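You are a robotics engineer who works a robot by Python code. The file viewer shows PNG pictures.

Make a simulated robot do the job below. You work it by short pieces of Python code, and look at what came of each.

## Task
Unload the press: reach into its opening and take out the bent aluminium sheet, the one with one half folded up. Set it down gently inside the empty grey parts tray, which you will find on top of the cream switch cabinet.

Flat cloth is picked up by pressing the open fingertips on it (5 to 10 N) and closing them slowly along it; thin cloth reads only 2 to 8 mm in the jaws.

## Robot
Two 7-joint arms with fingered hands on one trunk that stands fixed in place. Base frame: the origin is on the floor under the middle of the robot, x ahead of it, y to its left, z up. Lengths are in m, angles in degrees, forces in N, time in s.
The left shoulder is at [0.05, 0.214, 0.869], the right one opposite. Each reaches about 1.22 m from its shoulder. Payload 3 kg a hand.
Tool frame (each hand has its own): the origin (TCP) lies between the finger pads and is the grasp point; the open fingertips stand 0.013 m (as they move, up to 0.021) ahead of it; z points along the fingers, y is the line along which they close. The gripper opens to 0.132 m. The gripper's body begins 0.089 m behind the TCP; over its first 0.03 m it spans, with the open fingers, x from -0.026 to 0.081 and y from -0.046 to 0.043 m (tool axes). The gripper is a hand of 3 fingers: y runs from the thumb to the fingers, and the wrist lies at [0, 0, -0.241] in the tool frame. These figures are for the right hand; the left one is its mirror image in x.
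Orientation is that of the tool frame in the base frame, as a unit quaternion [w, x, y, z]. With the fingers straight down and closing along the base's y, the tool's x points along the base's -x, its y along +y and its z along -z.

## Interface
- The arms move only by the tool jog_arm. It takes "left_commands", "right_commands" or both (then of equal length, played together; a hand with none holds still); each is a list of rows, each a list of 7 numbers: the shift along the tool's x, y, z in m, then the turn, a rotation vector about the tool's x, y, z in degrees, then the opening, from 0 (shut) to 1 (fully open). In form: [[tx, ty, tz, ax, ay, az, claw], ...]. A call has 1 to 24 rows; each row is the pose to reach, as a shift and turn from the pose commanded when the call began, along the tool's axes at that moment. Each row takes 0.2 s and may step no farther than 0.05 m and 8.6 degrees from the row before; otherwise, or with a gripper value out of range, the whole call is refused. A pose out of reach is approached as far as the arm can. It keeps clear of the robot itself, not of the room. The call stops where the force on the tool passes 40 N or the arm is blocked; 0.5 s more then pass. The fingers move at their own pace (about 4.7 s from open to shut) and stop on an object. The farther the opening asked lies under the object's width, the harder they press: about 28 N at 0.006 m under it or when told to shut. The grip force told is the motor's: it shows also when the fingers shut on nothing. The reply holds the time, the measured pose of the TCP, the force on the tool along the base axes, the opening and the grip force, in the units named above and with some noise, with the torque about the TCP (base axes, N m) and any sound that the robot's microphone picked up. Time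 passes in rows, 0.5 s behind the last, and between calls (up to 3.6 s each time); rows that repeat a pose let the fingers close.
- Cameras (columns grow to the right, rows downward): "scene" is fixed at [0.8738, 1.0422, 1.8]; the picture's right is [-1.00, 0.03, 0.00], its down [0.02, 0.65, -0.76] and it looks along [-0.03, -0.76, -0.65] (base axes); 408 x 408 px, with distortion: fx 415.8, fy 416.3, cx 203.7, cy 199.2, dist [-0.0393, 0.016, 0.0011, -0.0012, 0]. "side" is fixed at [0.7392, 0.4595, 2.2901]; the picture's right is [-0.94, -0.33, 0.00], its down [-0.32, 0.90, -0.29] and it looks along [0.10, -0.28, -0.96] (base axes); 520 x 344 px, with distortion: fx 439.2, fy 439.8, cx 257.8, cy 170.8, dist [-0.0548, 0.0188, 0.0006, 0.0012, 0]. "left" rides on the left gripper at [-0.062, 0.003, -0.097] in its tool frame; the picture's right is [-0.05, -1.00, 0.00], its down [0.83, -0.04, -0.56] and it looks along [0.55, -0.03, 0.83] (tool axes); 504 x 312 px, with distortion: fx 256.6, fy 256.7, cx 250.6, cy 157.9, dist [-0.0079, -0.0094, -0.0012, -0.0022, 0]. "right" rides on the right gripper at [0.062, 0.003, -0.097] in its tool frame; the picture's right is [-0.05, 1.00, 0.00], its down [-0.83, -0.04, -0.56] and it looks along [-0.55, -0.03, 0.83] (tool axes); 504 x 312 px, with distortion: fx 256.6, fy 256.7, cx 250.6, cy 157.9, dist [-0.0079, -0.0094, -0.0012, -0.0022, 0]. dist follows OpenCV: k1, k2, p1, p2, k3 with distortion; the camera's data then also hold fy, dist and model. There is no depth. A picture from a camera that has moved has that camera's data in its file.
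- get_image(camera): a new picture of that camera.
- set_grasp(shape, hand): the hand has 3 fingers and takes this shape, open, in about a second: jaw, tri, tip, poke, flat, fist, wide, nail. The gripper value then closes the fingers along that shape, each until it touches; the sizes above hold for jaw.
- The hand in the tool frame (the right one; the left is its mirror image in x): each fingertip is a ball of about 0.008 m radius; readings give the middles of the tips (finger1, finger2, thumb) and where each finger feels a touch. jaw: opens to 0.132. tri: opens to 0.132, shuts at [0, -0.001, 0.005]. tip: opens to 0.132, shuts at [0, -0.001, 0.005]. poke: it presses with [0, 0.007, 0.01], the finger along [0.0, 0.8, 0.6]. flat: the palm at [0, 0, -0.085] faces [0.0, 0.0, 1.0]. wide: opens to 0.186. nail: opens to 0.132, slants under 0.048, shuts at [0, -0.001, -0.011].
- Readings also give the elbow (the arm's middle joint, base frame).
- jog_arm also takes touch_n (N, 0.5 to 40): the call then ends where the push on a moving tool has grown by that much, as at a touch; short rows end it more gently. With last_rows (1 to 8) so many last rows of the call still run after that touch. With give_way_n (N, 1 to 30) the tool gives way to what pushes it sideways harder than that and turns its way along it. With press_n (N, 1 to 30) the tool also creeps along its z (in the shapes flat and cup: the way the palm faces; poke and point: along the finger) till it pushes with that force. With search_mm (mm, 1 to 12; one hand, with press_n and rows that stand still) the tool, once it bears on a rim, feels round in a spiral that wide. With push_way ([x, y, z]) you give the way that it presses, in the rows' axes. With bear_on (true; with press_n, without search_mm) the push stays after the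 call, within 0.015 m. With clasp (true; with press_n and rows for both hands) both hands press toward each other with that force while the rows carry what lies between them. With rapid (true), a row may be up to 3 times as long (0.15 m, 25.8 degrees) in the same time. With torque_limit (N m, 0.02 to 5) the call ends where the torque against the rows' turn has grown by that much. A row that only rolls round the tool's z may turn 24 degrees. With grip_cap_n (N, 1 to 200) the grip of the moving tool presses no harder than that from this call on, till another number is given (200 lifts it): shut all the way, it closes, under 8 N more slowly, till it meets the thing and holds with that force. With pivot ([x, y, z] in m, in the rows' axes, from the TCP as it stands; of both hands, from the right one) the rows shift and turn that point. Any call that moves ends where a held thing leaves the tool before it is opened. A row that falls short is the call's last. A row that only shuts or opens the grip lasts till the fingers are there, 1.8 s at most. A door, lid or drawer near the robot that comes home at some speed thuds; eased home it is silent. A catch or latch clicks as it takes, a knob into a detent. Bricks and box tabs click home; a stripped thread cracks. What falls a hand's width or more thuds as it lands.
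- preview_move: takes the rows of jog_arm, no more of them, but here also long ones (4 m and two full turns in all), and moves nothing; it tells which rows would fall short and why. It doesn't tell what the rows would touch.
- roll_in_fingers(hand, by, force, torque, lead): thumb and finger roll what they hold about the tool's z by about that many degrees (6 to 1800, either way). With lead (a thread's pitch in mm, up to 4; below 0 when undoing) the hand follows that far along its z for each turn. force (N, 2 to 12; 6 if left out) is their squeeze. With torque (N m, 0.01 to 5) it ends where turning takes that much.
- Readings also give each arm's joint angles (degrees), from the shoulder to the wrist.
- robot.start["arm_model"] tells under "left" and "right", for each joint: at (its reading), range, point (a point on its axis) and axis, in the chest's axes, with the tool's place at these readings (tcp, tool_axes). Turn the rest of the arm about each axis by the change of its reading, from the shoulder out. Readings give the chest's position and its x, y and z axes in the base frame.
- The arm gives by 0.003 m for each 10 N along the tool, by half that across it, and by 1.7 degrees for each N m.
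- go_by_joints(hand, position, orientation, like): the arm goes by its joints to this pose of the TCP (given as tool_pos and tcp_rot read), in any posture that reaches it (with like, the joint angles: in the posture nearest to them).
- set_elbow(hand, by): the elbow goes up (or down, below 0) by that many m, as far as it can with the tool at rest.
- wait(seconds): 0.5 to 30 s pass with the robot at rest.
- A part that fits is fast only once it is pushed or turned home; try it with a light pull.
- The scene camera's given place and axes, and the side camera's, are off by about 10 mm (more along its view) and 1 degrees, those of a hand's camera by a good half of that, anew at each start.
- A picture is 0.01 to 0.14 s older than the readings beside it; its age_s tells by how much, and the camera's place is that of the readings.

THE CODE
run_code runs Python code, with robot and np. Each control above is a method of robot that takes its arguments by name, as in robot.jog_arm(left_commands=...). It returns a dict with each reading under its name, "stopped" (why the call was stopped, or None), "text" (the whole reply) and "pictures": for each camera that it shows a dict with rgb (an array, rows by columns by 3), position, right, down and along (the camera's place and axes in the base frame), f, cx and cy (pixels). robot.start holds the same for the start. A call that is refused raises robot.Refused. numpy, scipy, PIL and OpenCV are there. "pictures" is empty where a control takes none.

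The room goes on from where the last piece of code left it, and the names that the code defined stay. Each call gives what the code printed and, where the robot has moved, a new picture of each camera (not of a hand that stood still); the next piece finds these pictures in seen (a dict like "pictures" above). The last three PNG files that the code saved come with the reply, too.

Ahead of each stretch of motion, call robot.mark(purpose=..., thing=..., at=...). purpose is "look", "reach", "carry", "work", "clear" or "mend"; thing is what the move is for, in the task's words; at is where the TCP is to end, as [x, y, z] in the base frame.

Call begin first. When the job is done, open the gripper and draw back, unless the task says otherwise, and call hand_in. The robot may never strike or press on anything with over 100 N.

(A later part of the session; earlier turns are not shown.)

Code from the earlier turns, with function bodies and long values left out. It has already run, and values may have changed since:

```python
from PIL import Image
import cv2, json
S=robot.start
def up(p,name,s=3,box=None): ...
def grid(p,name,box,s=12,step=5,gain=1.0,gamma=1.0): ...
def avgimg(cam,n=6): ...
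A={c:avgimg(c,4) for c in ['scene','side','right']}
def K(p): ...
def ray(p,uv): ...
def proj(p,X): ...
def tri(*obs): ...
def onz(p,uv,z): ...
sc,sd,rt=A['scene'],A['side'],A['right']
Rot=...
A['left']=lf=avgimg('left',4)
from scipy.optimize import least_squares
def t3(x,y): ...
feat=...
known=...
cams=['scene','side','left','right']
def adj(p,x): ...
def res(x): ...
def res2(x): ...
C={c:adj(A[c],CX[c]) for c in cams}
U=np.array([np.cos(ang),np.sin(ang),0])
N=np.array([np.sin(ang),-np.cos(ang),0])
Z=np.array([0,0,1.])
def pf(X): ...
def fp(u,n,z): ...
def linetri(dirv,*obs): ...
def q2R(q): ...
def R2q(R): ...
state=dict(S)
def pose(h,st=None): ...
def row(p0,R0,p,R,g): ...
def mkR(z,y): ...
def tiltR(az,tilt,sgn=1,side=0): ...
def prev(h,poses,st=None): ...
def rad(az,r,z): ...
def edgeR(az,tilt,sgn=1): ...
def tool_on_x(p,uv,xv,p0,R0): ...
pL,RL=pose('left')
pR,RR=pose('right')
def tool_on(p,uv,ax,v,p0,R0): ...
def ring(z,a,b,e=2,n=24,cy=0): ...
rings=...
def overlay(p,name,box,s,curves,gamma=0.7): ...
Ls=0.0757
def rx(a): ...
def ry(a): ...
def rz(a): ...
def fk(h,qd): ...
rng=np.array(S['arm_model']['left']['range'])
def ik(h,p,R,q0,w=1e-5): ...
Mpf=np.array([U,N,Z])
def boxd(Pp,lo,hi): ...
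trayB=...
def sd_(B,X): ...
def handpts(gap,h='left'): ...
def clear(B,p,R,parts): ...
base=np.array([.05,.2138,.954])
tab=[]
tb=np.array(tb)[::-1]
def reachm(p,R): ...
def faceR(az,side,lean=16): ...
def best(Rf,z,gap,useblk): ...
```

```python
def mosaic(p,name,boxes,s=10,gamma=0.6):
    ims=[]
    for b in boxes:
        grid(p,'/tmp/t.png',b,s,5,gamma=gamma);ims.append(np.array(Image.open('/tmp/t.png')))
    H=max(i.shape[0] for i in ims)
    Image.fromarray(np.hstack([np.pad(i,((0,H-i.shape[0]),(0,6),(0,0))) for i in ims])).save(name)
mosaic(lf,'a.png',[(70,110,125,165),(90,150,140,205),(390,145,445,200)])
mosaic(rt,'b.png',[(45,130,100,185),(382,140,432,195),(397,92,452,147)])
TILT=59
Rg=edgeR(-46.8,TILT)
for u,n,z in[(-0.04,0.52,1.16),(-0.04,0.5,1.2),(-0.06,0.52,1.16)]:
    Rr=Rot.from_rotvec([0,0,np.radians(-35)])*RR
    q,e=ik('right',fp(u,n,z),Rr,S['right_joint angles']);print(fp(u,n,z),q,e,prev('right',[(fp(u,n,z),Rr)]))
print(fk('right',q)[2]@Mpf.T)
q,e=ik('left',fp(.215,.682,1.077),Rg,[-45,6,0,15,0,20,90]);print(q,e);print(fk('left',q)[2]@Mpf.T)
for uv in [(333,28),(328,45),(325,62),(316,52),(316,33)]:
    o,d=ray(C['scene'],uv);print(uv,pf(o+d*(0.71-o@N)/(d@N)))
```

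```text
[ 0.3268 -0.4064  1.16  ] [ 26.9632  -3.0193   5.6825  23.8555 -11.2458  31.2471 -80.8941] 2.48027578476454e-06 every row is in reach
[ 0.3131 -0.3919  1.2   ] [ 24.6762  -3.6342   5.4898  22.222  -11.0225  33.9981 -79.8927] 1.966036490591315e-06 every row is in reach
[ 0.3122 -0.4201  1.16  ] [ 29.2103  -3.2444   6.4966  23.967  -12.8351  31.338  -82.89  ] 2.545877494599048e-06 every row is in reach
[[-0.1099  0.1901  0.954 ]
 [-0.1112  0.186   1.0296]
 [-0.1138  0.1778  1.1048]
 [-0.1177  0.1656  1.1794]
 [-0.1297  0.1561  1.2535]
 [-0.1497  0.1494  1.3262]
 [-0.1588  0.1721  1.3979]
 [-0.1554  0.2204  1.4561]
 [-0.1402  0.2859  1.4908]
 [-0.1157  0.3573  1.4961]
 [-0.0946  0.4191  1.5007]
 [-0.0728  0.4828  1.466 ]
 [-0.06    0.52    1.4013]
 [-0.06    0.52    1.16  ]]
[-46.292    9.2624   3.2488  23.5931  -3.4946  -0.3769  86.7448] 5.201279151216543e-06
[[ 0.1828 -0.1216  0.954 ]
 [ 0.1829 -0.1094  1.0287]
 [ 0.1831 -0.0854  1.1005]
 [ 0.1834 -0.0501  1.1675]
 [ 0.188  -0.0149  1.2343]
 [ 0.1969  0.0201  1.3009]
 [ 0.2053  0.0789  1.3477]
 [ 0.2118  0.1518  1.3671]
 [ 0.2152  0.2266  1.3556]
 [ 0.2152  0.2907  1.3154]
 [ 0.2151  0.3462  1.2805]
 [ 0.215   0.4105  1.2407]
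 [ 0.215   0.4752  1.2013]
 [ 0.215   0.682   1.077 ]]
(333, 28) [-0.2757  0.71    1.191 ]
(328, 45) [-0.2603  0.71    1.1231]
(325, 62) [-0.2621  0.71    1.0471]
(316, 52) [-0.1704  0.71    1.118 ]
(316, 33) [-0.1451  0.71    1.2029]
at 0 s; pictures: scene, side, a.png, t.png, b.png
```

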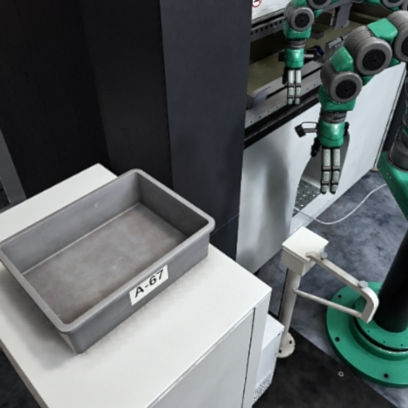

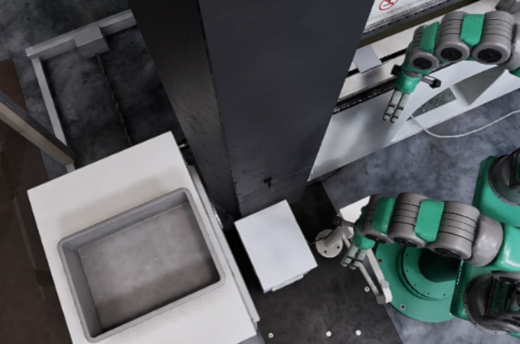

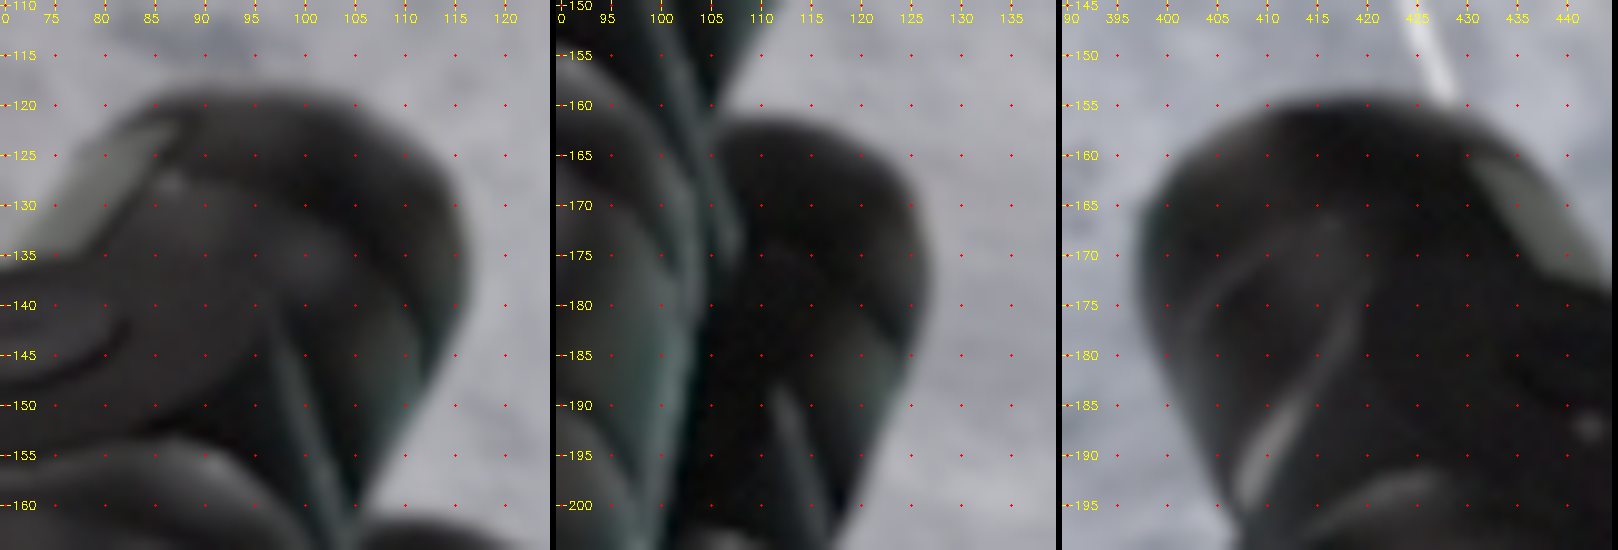

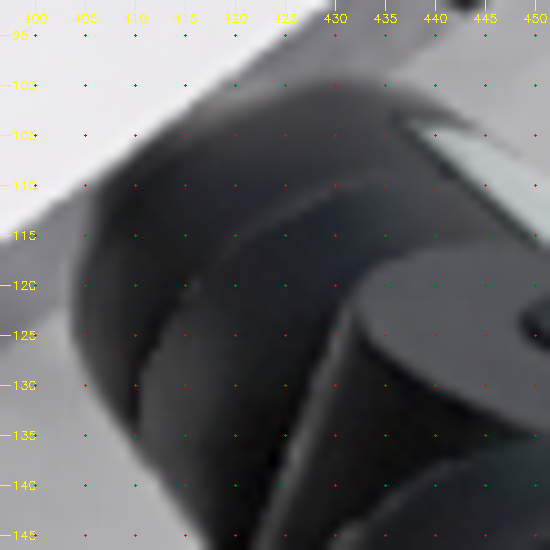

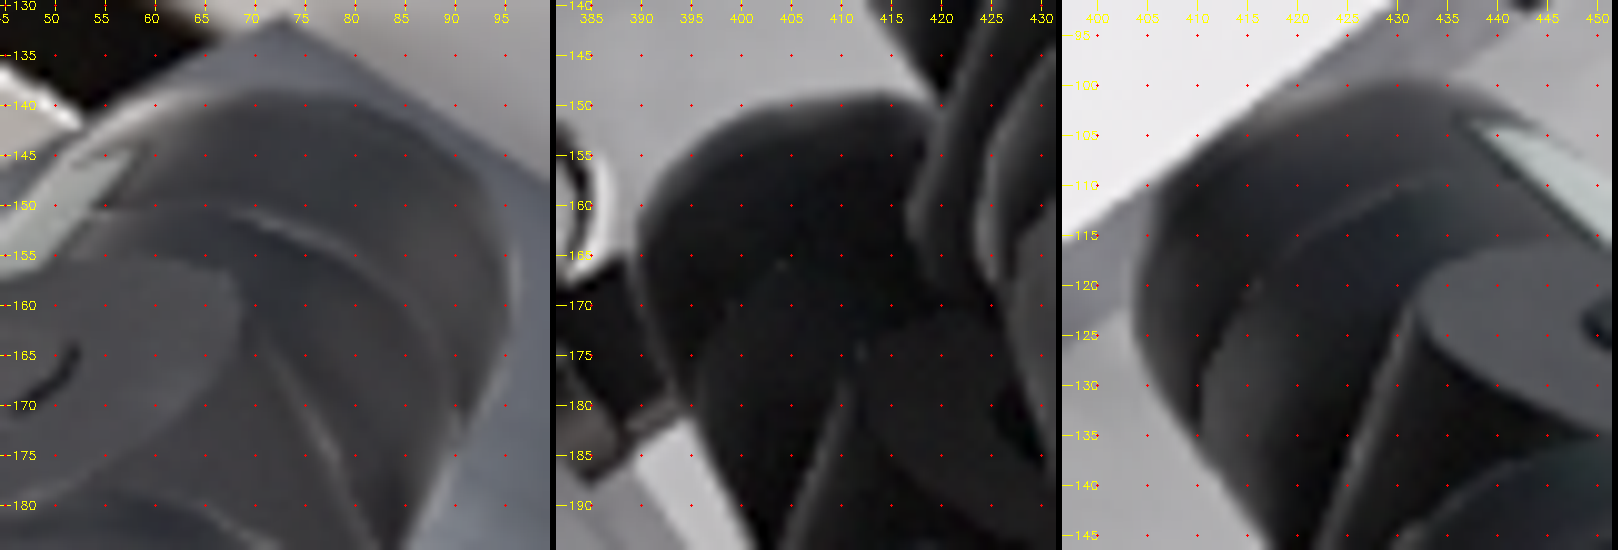

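```python
cmd={'left':(np.array([0.559,0.2138,1.159]),q2R([0,0,1,0])),'right':(np.array([0.559,-0.2138,1.159]),q2R([0,0,1,0]))}
def ease(t): t=np.clip(t,0,1);return t*t*(3-2*t)
def bez(Ps,t):
    Ps=[np.array(p,float) for p in Ps]
    while len(Ps)>1: Ps=[a*(1-t)+b*t for a,b in zip(Ps,Ps[1:])]
    return Ps[0]
def rows(h,path): return [row(*cmd[h],p,R,g) for p,R,g in path]
def steps(h,path):
    ps=[cmd[h]]+[(p,R) for p,R,g in path]
    return max(np.linalg.norm(a[0]-b[0]) for a,b in zip(ps,ps[1:])),max(np.degrees((a[1].inv()*b[1]).magnitude()) for a,b in zip(ps,ps[1:]))
def go(paths,**kw):
    global state
    r=robot.jog_arm(**{h+'_commands':rows(h,pa) for h,pa in paths.items()},**kw)
    state.update({k:v for k,v in r.items()})
    for h,pa in paths.items(): cmd[h]=pa[-1][:2] if not r['stopped'] else pose(h)
    print(r['text']);return r
G=fp(.215,.682,1.077);pre=G-Rg.apply([0,0,.07])
n=22;pl=[];pr=[]
for i in range(1,n+1):
    s=ease(i/n)
    pl.append((bez([cmd['left'][0],fp(.42,.3,1.17),fp(.215,.46,1.2),pre],s),edgeR(-46.8*s,TILT*s),1-0.18*s))
    s=ease(i/14)
    pr.append((bez([cmd['right'][0],fp(-.04,.5,1.16)],s),Rot.from_rotvec([0,0,np.radians(-32*s)])*cmd['right'][1],1))
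print(steps('left',pl),steps('right',pr))
ql=S['left_joint angles'];qr=S['right_joint angles']
roomB=[((.44,.553,0),(.775,1.2,2.5)),((-1.5,.647,0),(.44,.78,1.031)),((-1.5,.61,0),(.44,.78,.98)),((-1.5,.655,1.295),(.44,.78,2.5)),((.87,.11,0),(1.35,.73,1.098))]
for (p,R,g),(p2,R2,_) in zip(pl,pr):
    ql,e=ik('left',p,R,ql);qr,e2=ik('right',p2,R2,qr);a=fk('left',ql)[2];b=fk('right',qr)[2]
    print(ql.round(0),round(np.linalg.norm(a[:,None]-b[None],axis=2).min(),3),min(clear(roomB,p,R,handpts(g*.132)).values()),min(clear(roomB,p2,R2,handpts(.132,'right')).values()),sd_(roomB,a[:-1]).min().round(3),sd_(roomB,b[:-1]).min().round(3))
print(robot.preview_move(left_commands=rows('left',pl),right_commands=rows('right',pr))['text'])
```

```text
(np.float64(0.03977674034514982), np.float64(5.120062587068629)) (np.float64(0.032306436633864656), np.float64(3.4052478134110773))
[-2.  6.  1. 16. -2. 33. 91.] 0.424 0.2543 0.0695 0.326 0.117
[-3.  5.  1. 16. -2. 33. 91.] 0.424 0.2509 0.0712 0.325 0.119
[-4.  5.  1. 17. -2. 32. 91.] 0.425 0.2453 0.0739 0.323 0.121
[-6.  4.  1. 18. -1. 31. 91.] 0.424 0.2375 0.0773 0.321 0.124
[-8.  3.  0. 19. -1. 29. 91.] 0.421 0.2276 0.0814 0.318 0.128
[-10.   2.  -0.  20.   0.  28.  92.] 0.415 0.2155 0.0861 0.313 0.132
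[-13.   1.  -1.  21.   2.  26.  92.] 0.407 0.2014 0.0906 0.309 0.136
[-17.   1.  -2.  22.   3.  24.  93.] 0.398 0.1857 0.094 0.306 0.14
[-20.  -0.  -3.  23.   4.  23.  93.] 0.386 0.1736 0.0973 0.306 0.144
[-24.  -0.  -4.  23.   5.  21.  94.] 0.372 0.1688 0.1005 0.308 0.147
[-28.  -0.  -4.  24.   7.  19.  94.] 0.357 0.164 0.1034 0.311 0.15
[-31.  -0.  -5.  25.   8.  16.  94.] 0.341 0.1486 0.1057 0.314 0.153
[-34.   0.  -5.  25.   8.  14.  94.] 0.323 0.1326 0.1072 0.315 0.154
[-37.   1.  -6.  25.   9.  12.  93.] 0.304 0.1254 0.1077 0.314 0.155
[-39.   1.  -5.  26.   9.   9.  92.] 0.287 0.1264 0.1077 0.311 0.155
[-41.   2.  -4.  26.   9.   7.  90.] 0.276 0.1326 0.1077 0.299 0.155
[-42.   3.  -3.  26.   9.   5.  88.] 0.272 0.1179 0.1077 0.284 0.155
[-43.   4.  -2.  26.   8.   3.  86.] 0.273 0.1033 0.1077 0.27 0.155
[-44.   5.  -0.  26.   6.   2.  84.] 0.277 0.0861 0.1077 0.26 0.155
[-45.   5.   1.  26.   5.   1.  82.] 0.281 0.073 0.1077 0.252 0.155
[-45.   6.   3.  26.   4.  -0.  81.] 0.28 0.0652 0.1077 0.248 0.155
[-45.   6.   3.  26.   3.  -0.  80.] 0.28 0.0626 0.1077 0.247 0.155
every row is in reach
left fingertips at the last pose, as now bent (base frame): [[0.643, -0.263, 1.121], [0.635, -0.254, 1.1], [0.53, -0.36, 1.111]]
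right fingertips at the last pose, as now bent (base frame): [[0.342, -0.323, 1.155], [0.363, -0.335, 1.155], [0.273, -0.455, 1.156]]
at 0 s; pictures: scene, side
```

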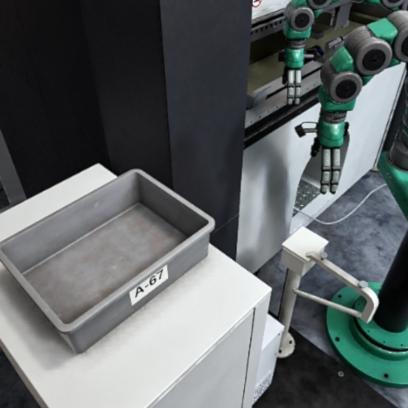

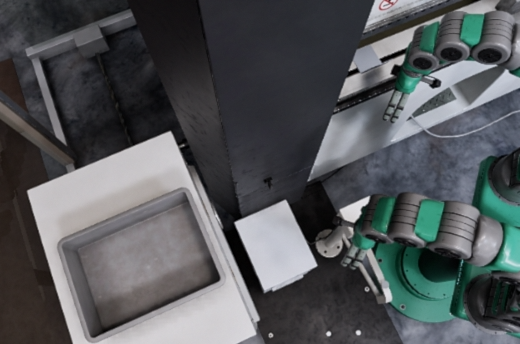

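```python
robot.mark(purpose="reach",thing="bent aluminium sheet",at=[float(v) for v in pre])
r=go({'left':pl,'right':pr})
print(pre,R2q(Rg))
```

```text
time: 4.8
left_tool_pos: [0.5819, -0.3063, 1.1126]
left_tcp_rot: [0.452, 0.347, 0.798, -0.196]
left_wrist_force: [0.5, 0.9, -0.3]
left_moment: [0.03, -0.01, -0.01]
left_finger_gap: 0.1066
left_finger_force: 0.1
left_shape: jaw
left_fingertips: [[-0.0113, 0.0624, 0.0049], [0.0118, 0.0625, 0.0052], [-0.0009, -0.0631, 0.0042]]
left_joint angles: [-45.4, 5.8, 3.0, 26.3, 7.5, -0.5, 75.8]
left_elbow: [0.2723, 0.0252, 1.3958]
right_tool_pos: [0.3139, -0.3922, 1.1594]
right_tcp_rot: [-0.001, 0.275, 0.961, -0.002]
right_wrist_force: [0.3, 0.1, 0.2]
right_moment: [0.02, 0.0, -0.01]
right_finger_gap: 0.1317
right_finger_force: 0.1
right_shape: jaw
right_fingertips: [[0.0119, 0.0741, 0.0051], [-0.0115, 0.074, 0.0043], [0.0004, -0.0753, 0.0034]]
right_joint angles: [23.5, -4.1, 7.6, 24.5, -15.1, 31.5, -79.4]
right_elbow: [0.0847, -0.3011, 1.4879]
left joints allow a turn about the tool's z of: [360.0, -210.0]
right joints allow a turn about the tool's z of: [310.0, -120.0]
chest position: [0.0001, -0.0009, 0.9538]
chest axes: [[1.0, 0.0, 0.0], [0.0, 1.0, 0.0], [0.0, 0.0, 1.0]]
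[ 0.5825 -0.3062  1.1131] [np.float64(0.45192400008073086), np.float64(0.34565992874449764), np.float64(0.7987729659392435), np.float64(-0.19556497819396104)]
at 5 s; pictures: scene, right, left, side
```

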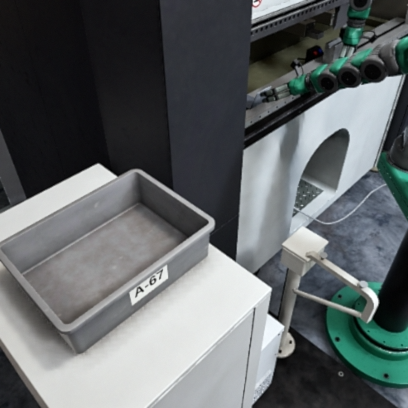

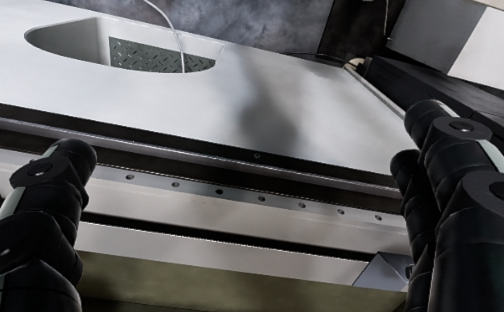

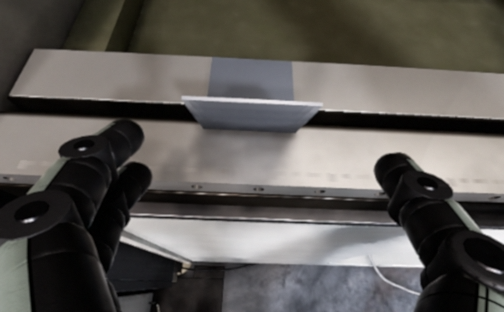

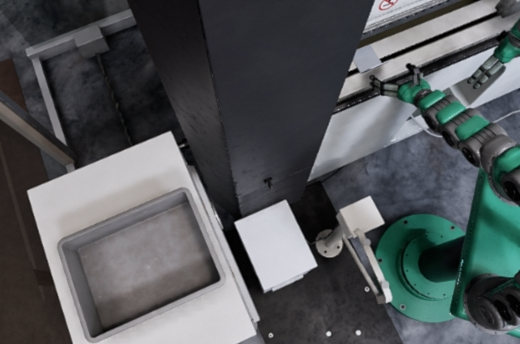

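```python
S1=dict(state)
B={c:avgimg(c,4) for c in cams}
grid(B['left'],'a.png',(170,45,335,140),9,5,gamma=0.8)
ims=[]
def crop(p,b,s,gamma=0.7,step=5):
    a=np.clip(255*(np.asarray(p['rgb'])/255)**gamma,0,255).astype(np.uint8)
    im=Image.fromarray(a).crop(b);im=np.array(im.resize((im.width*s,im.height*s),Image.BICUBIC)))
    for x in range(b[0],b[2]):
        if x%step==0: cv2.putText(im,str(x),(int((x-b[0]+.5)*s)-12,12),0,0.4,(255,255,0),1)
    for y in range(b[1],b[3]):
        if y%step==0:
            cv2.putText(im,str(y),(2,int((y-b[1]+.5)*s)+4),0,0.4,(255,255,0),1)
            for x in range(b[0],b[2]):
                if x%step==0: cv2.circle(im,(int((x-b[0]+.5)*s),int((y-b[1]+.5)*s)),1,(255,0,0),-1)
    return im
def hs(ims,name):
    H=max(i.shape[0] for i in ims);Image.fromarray(np.hstack([np.pad(i,((0,H-i.shape[0]),(0,6),(0,0))) for i in ims])).save(name)
hs([crop(B['left'],(0,35,70,130),8),crop(B['left'],(100,110,160,205),8,.6),crop(B['left'],(365,140,420,200),8,.6)],'b.png')
hs([crop(B['right'],(340,240,420,300),9),crop(B['side'],(350,35,430,115),9)],'c.png')
```

```text
Traceback (most recent call last):
  File "code18", line 8
    im=Image.fromarray(a).crop(b);im=np.array(im.resize((im.width*s,im.height*s),Image.BICUBIC)))
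                                                                                                ^
SyntaxError: unmatched ')'
at 5 s; pictures: none, as the robot has not moved
```

```python
S1=dict(state)
B={c:avgimg(c,4) for c in cams}
grid(B['left'],'a.png',(170,45,335,140),9,5,gamma=0.8)
def crop(p,b,s,gamma=0.7,step=5):
    a=np.clip(255*(np.asarray(p['rgb'])/255)**gamma,0,255).astype(np.uint8)
    im=Image.fromarray(a).crop(b);im=np.array(im.resize((im.width*s,im.height*s),Image.BICUBIC))
    for x in range(b[0],b[2]):
        if x%step==0: cv2.putText(im,str(x),(int((x-b[0]+.5)*s)-12,12),0,0.4,(255,255,0),1)
    for y in range(b[1],b[3]):
        if y%step==0:
            cv2.putText(im,str(y),(2,int((y-b[1]+.5)*s)+4),0,0.4,(255,255,0),1)
            for x in range(b[0],b[2]):
                if x%step==0: cv2.circle(im,(int((x-b[0]+.5)*s),int((y-b[1]+.5)*s)),1,(255,0,0),-1)
    return im
def hs(ims,name):
    H=max(i.shape[0] for i in ims);Image.fromarray(np.hstack([np.pad(i,((0,H-i.shape[0]),(0,6),(0,0))) for i in ims])).save(name)
hs([crop(B['left'],(0,35,70,130),8),crop(B['left'],(100,110,160,205),8,.6),crop(B['left'],(365,140,420,200),8,.6)],'b.png')
hs([crop(B['right'],(340,240,420,300),9),crop(B['side'],(350,35,430,115),9)],'c.png')
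```

```text
at 5 s; pictures: a.png, b.png, c.png
```

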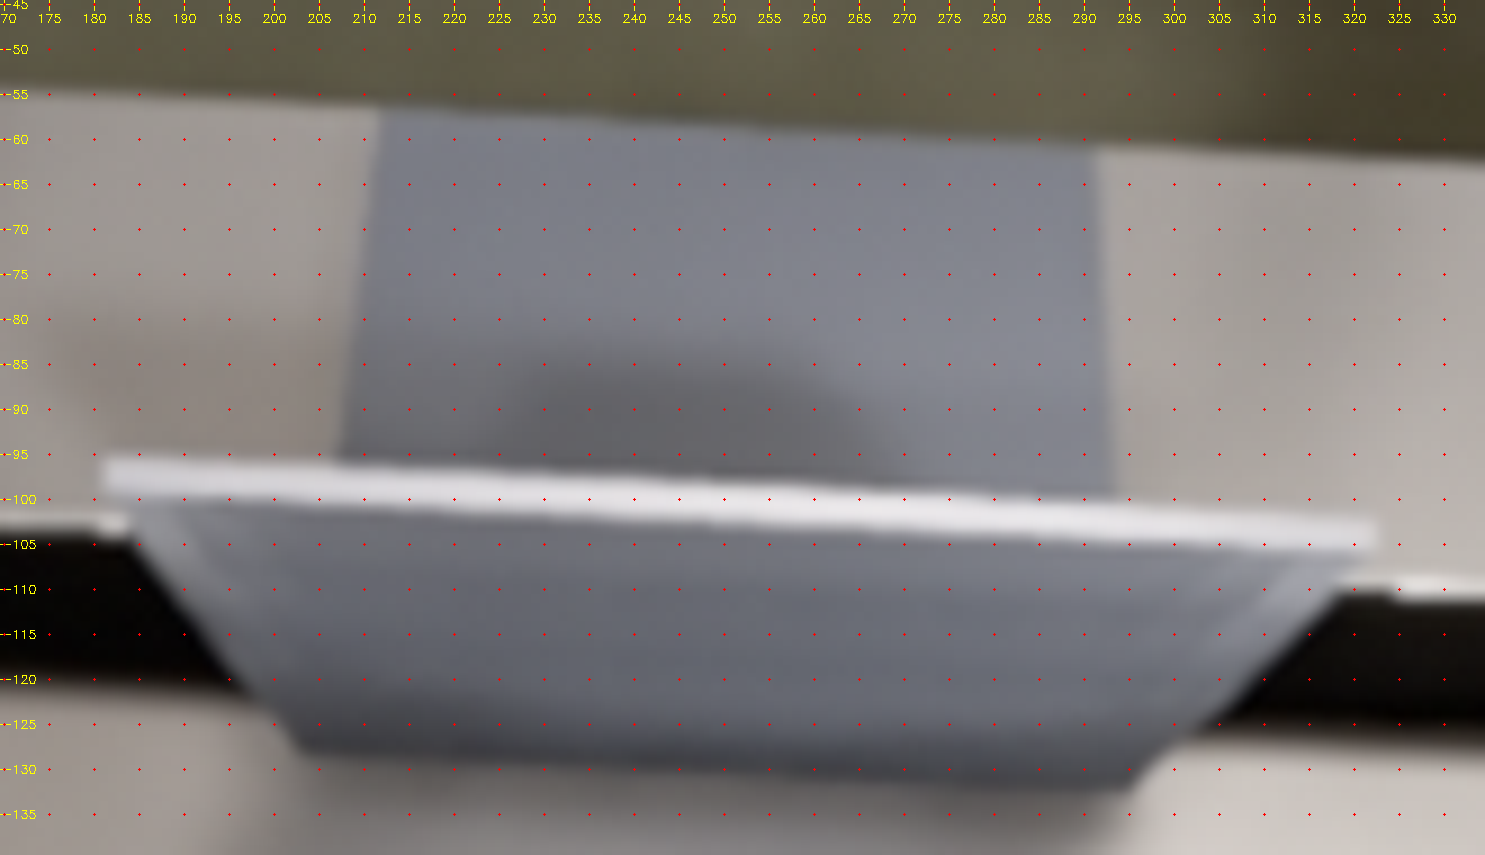

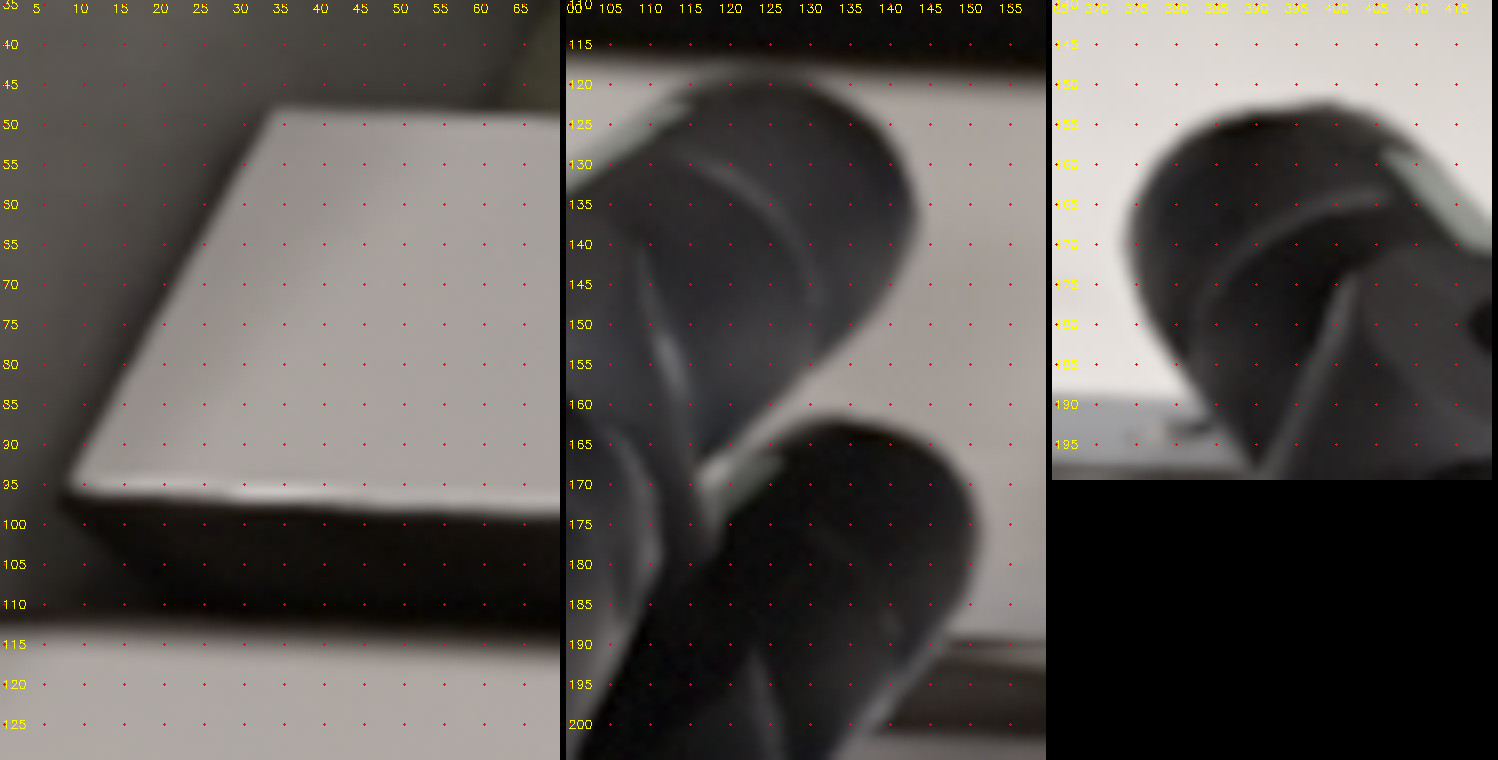

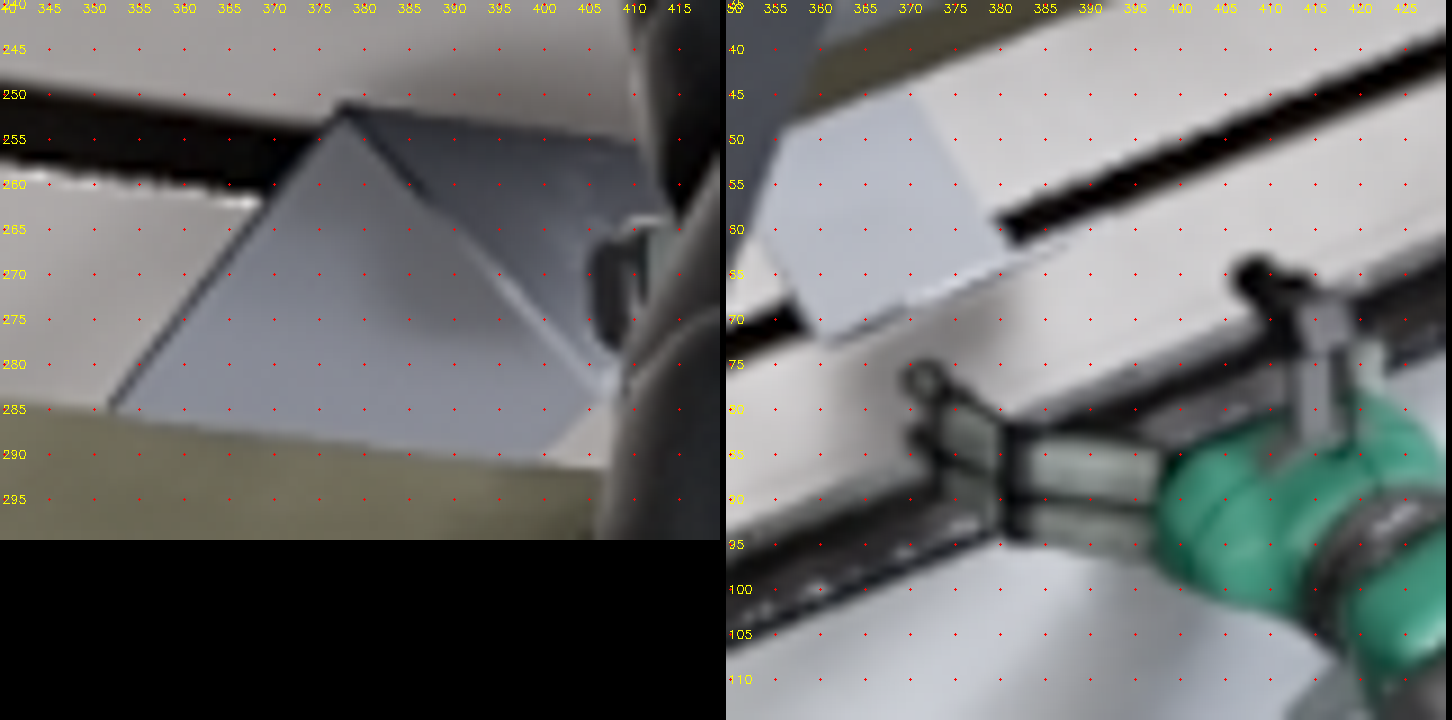

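```python
views={'scene':(A['scene'],'scene',None),'side':(A['side'],'side',None),'left':(A['left'],'left',pose('left',S)),'right':(A['right'],'right',pose('right',S)),'l1':(B['left'],'left',pose('left',S1)),'r1':(B['right'],'right',pose('right',S1))}
feat['topL'].update(l1=(181.3,97.3));feat['topR'].update(l1=(322.5,104),r1=(406.5,283))
feat['topL']['right']=(131.7,215.2);feat['topR']['right']=(26.3,156.7)
feat['baseL'].update(l1=(202.5,128));feat['baseR'].update(l1=(295.5,132.7),r1=(377.5,251))
feat['rearL']=dict(l1=(211.7,56.3),right=(108.5,217),r1=(399,291))
feat['rearR']=dict(l1=(291.3,60.7),r1=(351.8,285.5),side=(370,44))
feat['bedB']=dict(l1=(33.7,47.7),right=(221.7,277))
feat['bedS']=dict(l1=(8,96),right=(250,259))
known.append((pose('left',S1)[1].apply(S1['left_fingertips'][0])+pose('left',S1)[0],dict(side=(371.3,77))))
outl=[('left',S['left_fingertips'][0],[(95,118.3),(105,120),(113,125),(116.7,135)]),('left',S['left_fingertips'][1],[(112,161),(120,163.3),(125,168),(127.3,176)]),('left',S['left_fingertips'][2],[(420,154),(410,155.5),(401,161),(396.8,171)]),
('l1',S1['left_fingertips'][0],[(125,118.7),(134,121),(141,127.5),(143.7,136)]),('l1',S1['left_fingertips'][1],[(133,161.3),(143,163.5),(149,168.5),(151.5,176)]),('l1',S1['left_fingertips'][2],[(395,152.5),(385,154.3),(377,160),(373.5,169)]),
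('right',S['right_fingertips'][0],[(430,99.3),(415,103),(406,110),(403.5,121)]),('right',S['right_fingertips'][1],[(412,148.7),(400,151),(392,157),(389.5,164)]),('right',S['right_fingertips'][2],[(72,138.5),(84,141),(93,148),(96.3,158)])]
def adjv(p,x,ps):
    if ps is None: return adj(p,x)
    return adj(p,np.r_[ps[1].apply(x[:3]),ps[1].apply(x[3:])])
names=list(feat)
X0=np.array([tri(*[(views[c][0],uv) for c,uv in feat[n].items()])[0] for n in names])
def mkC(x): return {k:adjv(p,x[6*cams.index(c):6*cams.index(c)+6],ps) for k,(p,c,ps) in views.items()}
def res3(x):
    C=mkC(x);X=dict(zip(names,x[25:].reshape(-1,3)));r=[]
    for n in names:
        for c,uv in feat[n].items(): r+=list((proj(C[c],X[n])[0]-uv)/(1.5 if n in('r1','r2','r3','f1','f2') else 0.6))
    for Xi,o in known:
        for c,uv in o.items(): r+=list((proj(C[c],np.array(Xi))[0]-uv)/0.7)
    for v,tip,uvs in outl:
        p0,R0=views[v][2];T=R0.apply(tip)+p0
        for uv in uvs:
            o,d=ray(C[v],uv);r.append((np.linalg.norm(np.cross(T-o,d))-x[24])/0.0012)
    for i,c in enumerate(cams):
        s=1 if i<2 else 0.5
        r+=list(x[6*i:6*i+3]/(0.008*s))+list(x[6*i+3:6*i+6]/np.radians(0.8*s))
    r+=[(x[24]-.009)/.001,(X['w1'][2]-X['w2'][2])/0.002,(X['c1'][2]-X['c2'][2])/0.002,(X['x1'][2]-X['x3'][2])/0.002,(X['x2'][2]-X['x4'][2])/0.002,(X['x2'][2]-X['x1'][2])/0.002,(X['topL'][2]-X['topR'][2])/0.001,(X['baseL'][2]-X['baseR'][2])/0.001,(X['p1'][2]-X['p2'][2])/0.002]
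    return np.array(r)
sol=least_squares(res3,np.r_[np.zeros(24),.009,X0.ravel()],loss='soft_l1',x_scale=0.01)
x=sol.x;CX={c:x[6*i:6*i+6] for i,c in enumerate(cams)};C=mkC(x);F=dict(zip(names,x[25:].reshape(-1,3)))
for c in cams: print(c,CX[c][:3],np.degrees(CX[c][3:]))
print(x[24],sol.cost)
for n in ['topL','topR','baseL','baseR','rearL','rearR','bedB','bedS','c1','c2','w1']: print(n,pf(F[n]),{c:np.round(proj(C[c],F[n])[0]-uv,1).tolist() for c,uv in feat[n].items()})
for a,b in [((114,266.7),(148,266.5)),((120.3,257.2),(155.7,258.5)),((208.3,221.7),(219.3,279.7)),((135.3,171.7),(183.5,191.7)),((65.5,323.5),t3(275,1012))]:
    X,e=tri((C['scene'],a),(C['side'],b));print(pf(X),e)
print([tool_on(C['l1'],uv,0,xv,*pose('left',S1)) for uv,xv in [((80,146.5),-.0225),((26,213),-.0225),((427,185),-.011),((486,254),-.011)]])
print([tool_on(C['left'],t3(*uv),0,xv,*pose('left',S)) for uv,xv in [((215,435),-.0225),((132,620),-.0225),((1335,555),-.011),((1435,755),-.011)]])
up(B['left'],'a.png',3)
```

```text
scene [-0.0004 -0.0081  0.0009] [ 1.0616 -0.3354  0.3333]
side [ 0.0002 -0.0086  0.0034] [ 0.2937 -0.2293 -0.2846]
left [-0.0075  0.0034  0.0029] [-0.7307 -0.3823  0.2344]
right [-0.0034  0.0007  0.0089] [-0.2591 -0.0157 -0.5203]
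0.009340429112004204 43.85506926894071
topL [0.2603 0.6724 1.0992] {'scene': [-0.3, 0.2], 'right': [1.0, -0.5], 'l1': [0.3, -0.4]}
topR [0.1761 0.675  1.0962] {'scene': [-0.2, 0.3], 'right': [0.3, -2.6], 'l1': [0.2, -0.5], 'r1': [0.4, 7.2]}
baseL [0.2598 0.6939 1.0307] {'scene': [-0.6, 0.0], 'right': [-0.1, 0.6], 'side': [0.2, 0.0], 'l1': [0.1, 0.4]}
baseR [0.1796 0.6938 1.0308] {'scene': [-0.4, 1.1], 'right': [-0.6, 0.0], 'side': [-0.1, 0.7], 'l1': [-0.2, 0.1], 'r1': [0.1, -0.1]}
rearL [0.2598 0.7763 1.0328] {'l1': [-0.0, 0.5], 'right': [-0.2, 0.7], 'r1': [-0.1, -0.1]}
rearR [0.1802 0.7772 1.0322] {'l1': [-0.0, 0.0], 'r1': [0.0, -0.0], 'side': [0.1, -0.3]}
bedB [0.4446 0.7847 1.0263] {'l1': [0.0, 0.0], 'right': [0.0, 0.0]}
bedS [0.4427 0.7217 1.0271] {'l1': [-0.1, -0.1], 'right': [-0.1, -0.4]}
c1 [0.8907 0.7281 1.0979] {'scene': [0.4, -0.2], 'side': [-0.5, 0.0]}
c2 [0.8876 0.113  1.0985] {'scene': [-0.3, 0.1], 'side': [0.5, 0.0]}
w1 [0.3342 0.0229 0.026 ] {'left': [0.3, 0.1], 'scene': [-0.1, 0.1], 'side': [-0.0, 0.2]}
[1.0837 0.3854 1.1014] [0.0005 0.0005]
[1.0578 0.3973 1.1009] [0. 0.]
[0.9157 0.2677 1.2013] [0.0006 0.0006]
[0.9154 0.5097 1.1972] [0.0002 0.0002]
[1.2465 0.2686 1.1988] [0.0001 0.0001]
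[array([-0.0225,  0.062 , -0.0213]), array([-0.0225,  0.0577, -0.0517]), array([-0.011 , -0.0624, -0.0187]), array([-0.011 , -0.0624, -0.0492])]
[array([-0.0225,  0.0677, -0.0173]), array([-0.0225,  0.057 , -0.0472]), array([-0.011 , -0.072 , -0.0152]), array([-0.011 , -0.0626, -0.0465])]
at 5 s; pictures: a.png
```

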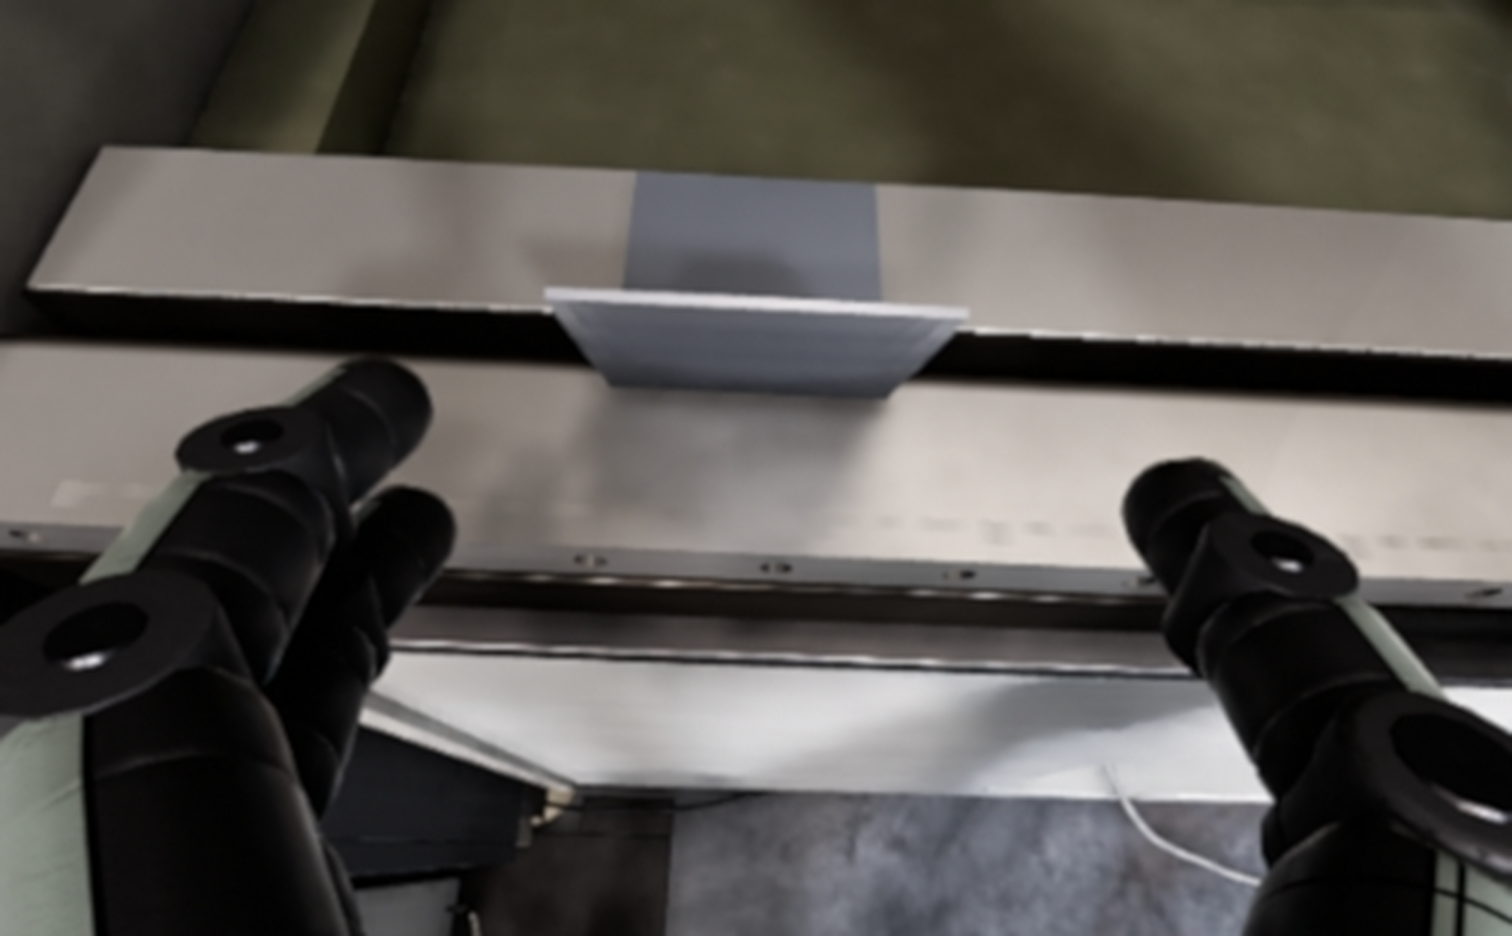

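```python
feat['topR'].pop('r1')
sol=least_squares(res3,x,loss='soft_l1',x_scale=0.01)
x=sol.x;CX={c:x[6*i:6*i+6] for i,c in enumerate(cams)};C=mkC(x);F=dict(zip(names,x[25:].reshape(-1,3)))
for c in cams: print(c,CX[c][:3],np.degrees(CX[c][3:]))
print(x[24],sol.cost)
for n in ['topL','topR','baseL','baseR','rearL','rearR','bedB','bedS','c1','c2','w1']: print(n,pf(F[n]),{c:np.round(proj(C[c],F[n])[0]-uv,1).tolist() for c,uv in feat[n].items()})
for a,b in [((114,266.7),(148,266.5)),((120.3,257.2),(155.7,258.5)),((208.3,221.7),(219.3,279.7)),((135.3,171.7),(183.5,191.7)),((65.5,323.5),t3(275,1012))]:
    X,e=tri((C['scene'],a),(C['side'],b));print(pf(X),e)
hp0=handpts
def handpts(gap,h='left'):
    parts=hp0(gap,h);yt=gap/2+.008;f=[]
    for xx,s in((.012,1),(-.012,1),(0,-1)):
        for z in np.linspace(-.095,.005,21):
            e=0.003*(s<0)
            f.append([xx,s*np.interp(z,[-.095,-.05,-.02,.005],[.032,.058+e,.062+.55*(yt-.0625)+e,yt]),z,np.interp(z,[-.05,.005],[.0115,.0085])])
    parts['fing']=np.array(f);return parts
for tilt,z in [(56,1.144),(58,1.145),(60,1.146),(62,1.147),(64,1.148)]:
    print(tilt,best(lambda a:edgeR(a,tilt),z,0.1,True))
```

```text
scene [ 0.0004 -0.0081 -0.0012] [ 0.9418 -0.3574  0.2251]
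side [ 0.0006 -0.0063  0.0014] [ 0.1653 -0.2039 -0.2743]
left [-0.0071  0.004   0.0031] [-0.5669 -0.3873  0.2089]
right [-0.0042  0.0008  0.0091] [-0.1475  0.0951 -0.471 ]
0.009286097034092014 23.58461856771801
topL [0.2591 0.669  1.1028] {'scene': [0.3, -0.3], 'right': [0.2, -0.1], 'l1': [0.1, -0.1]}
topR [0.1788 0.6691 1.103 ] {'scene': [0.3, -0.3], 'right': [0.3, -0.3], 'l1': [0.1, -0.3]}
baseL [0.2596 0.6942 1.0304] {'scene': [-1.0, 0.4], 'right': [-0.0, 0.4], 'side': [0.2, 0.1], 'l1': [0.2, 0.2]}
baseR [0.1793 0.6943 1.0301] {'scene': [-0.9, 1.5], 'right': [-0.4, -0.4], 'side': [-0.2, 0.8], 'l1': [-0.1, -0.2], 'r1': [0.4, 0.1]}
rearL [0.2598 0.7778 1.0313] {'l1': [0.0, 0.4], 'right': [-0.0, 0.4], 'r1': [-0.1, 0.1]}
rearR [0.1798 0.778  1.031 ] {'l1': [0.0, 0.1], 'r1': [0.0, 0.1], 'side': [-0.1, -0.2]}
bedB [0.4441 0.785  1.0257] {'l1': [0.0, 0.0], 'right': [0.0, 0.0]}
bedS [0.4421 0.7219 1.0267] {'l1': [-0.1, -0.1], 'right': [-0.1, -0.4]}
c1 [0.89   0.7272 1.0989] {'scene': [0.3, -0.0], 'side': [-0.4, -0.1]}
c2 [0.8876 0.1133 1.0991] {'scene': [-0.2, 0.0], 'side': [0.3, 0.1]}
w1 [0.3317 0.0246 0.0244] {'left': [0.2, 0.1], 'scene': [-0.1, 0.1], 'side': [-0.0, 0.1]}
[1.083  0.3851 1.1023] [0.0003 0.0003]
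[1.0571 0.397  1.1019] [0.0002 0.0002]
[0.9155 0.2676 1.2016] [0.0005 0.0005]
[0.9151 0.5089 1.1983] [0.0002 0.0002]
[1.2457 0.2686 1.1993] [0.0003 0.0003]
56 (np.int64(5), array([1.0354, 0.3744, 1.144 ]), {'fing': 0.0179, 'palm': 0.0116, 'neck': 0.0088, 'wrist': 0.0244, 'blk': 0.0087, 'cam': 0.0728})
58 (np.int64(10), array([1.0508, 0.3682, 1.145 ]), {'fing': 0.0145, 'palm': 0.0102, 'neck': 0.01, 'wrist': 0.0189, 'blk': 0.0169, 'cam': 0.0682})
60 (np.int64(10), array([1.0574, 0.372 , 1.146 ]), {'fing': 0.0179, 'palm': 0.0126, 'neck': 0.0094, 'wrist': 0.0136, 'blk': 0.0201, 'cam': 0.0686})
62 (np.int64(10), array([1.0638, 0.3756, 1.147 ]), {'fing': 0.0213, 'palm': 0.0153, 'neck': 0.008, 'wrist': 0.0082, 'blk': 0.0232, 'cam': 0.0681})
64 (np.int64(-5), array([1.0393, 0.4071, 1.148 ]), {'fing': 0.0341, 'palm': 0.0199, 'neck': 0.0043, 'wrist': 0.0029, 'blk': 0.025, 'cam': 0.0713})
at 5 s; pictures: none, as the robot has not moved
```

```python
TILT=60;Rg=edgeR(-46.8,TILT)
G=fp(.2193,.688,1.0730)
p0=cmd['left'][0];n=8
pa=[(p0+(G-p0)*ease(i/n),edgeR(-46.8,59+ease(i/n)),0.82-0.06*i/n) for i in range(1,n+1)]
print(robot.preview_move(left_commands=rows('left',pa))['text'],clear(roomB,G,Rg,handpts(.1)))
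robot.mark(purpose="reach",thing="bent aluminium sheet",at=[float(v) for v in G])
r=go({'left':pa})
def cam(c,n=2):
    return adjv(avgimg(c,n),CX[c],pose(c) if c in('left','right') else None)
cl=cam('left')
sheet=[np.array([F[k] for k in('topL','topR','baseR','baseL')]),np.array([F[k] for k in('rearL','rearR','baseR','baseL')])]
overlay(cl,'a.png',(60,50,460,312),4,sheet)
hs([crop(cam('right'),(340,240,420,300),9),crop(cam('scene'),(235,65,305,125),9)],'b.png')
```

```text
every row is in reach
left fingertips at the last pose, as now bent (base frame): [[0.683, -0.317, 1.081], [0.675, -0.308, 1.06], [0.587, -0.397, 1.071]] {'fing': 0.0206, 'palm': 0.0803, 'neck': 0.1264, 'wrist': 0.1505, 'blk': 0.0892, 'cam': 0.0949}
time: 6.8
left_tool_pos: [0.6316, -0.3522, 1.0737]
left_tcp_rot: [0.456, 0.345, 0.796, -0.198]
left_wrist_force: [-0.6, 1.2, -0.5]
left_moment: [0.0, -0.03, -0.02]
left_finger_gap: 0.0993
left_finger_force: 0.0
left_shape: jaw
left_fingertips: [[-0.0118, 0.0581, 0.0051], [0.0115, 0.058, 0.005], [-0.0002, -0.059, 0.0042]]
left_joint angles: [-46.9, 9.6, 4.4, 23.5, 6.9, -0.8, 74.3]
left_elbow: [0.3211, -0.0183, 1.349]
right_tool_pos: [0.3139, -0.3923, 1.1594]
right_tcp_rot: [-0.001, 0.275, 0.961, -0.002]
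right_wrist_force: [-0.1, 0.0, 0.5]
right_moment: [0.03, 0.02, 0.02]
right_finger_gap: 0.1317
right_finger_force: 0.0
right_shape: jaw
right_fingertips: [[0.0119, 0.0741, 0.0051], [-0.0115, 0.074, 0.0043], [0.0004, -0.0753, 0.0034]]
right_joint angles: [23.5, -4.1, 7.6, 24.5, -15.1, 31.5, -79.4]
right_elbow: [0.0847, -0.3011, 1.4879]
left joints allow a turn about the tool's z of: [360.0, -210.0]
chest position: [0.0001, -0.0009, 0.9538]
chest axes: [[1.0, 0.0, 0.0], [0.0, 1.0, 0.0], [0.0, 0.0, 1.0]]
at 7 s; pictures: scene, left, side, a.png, b.png
```

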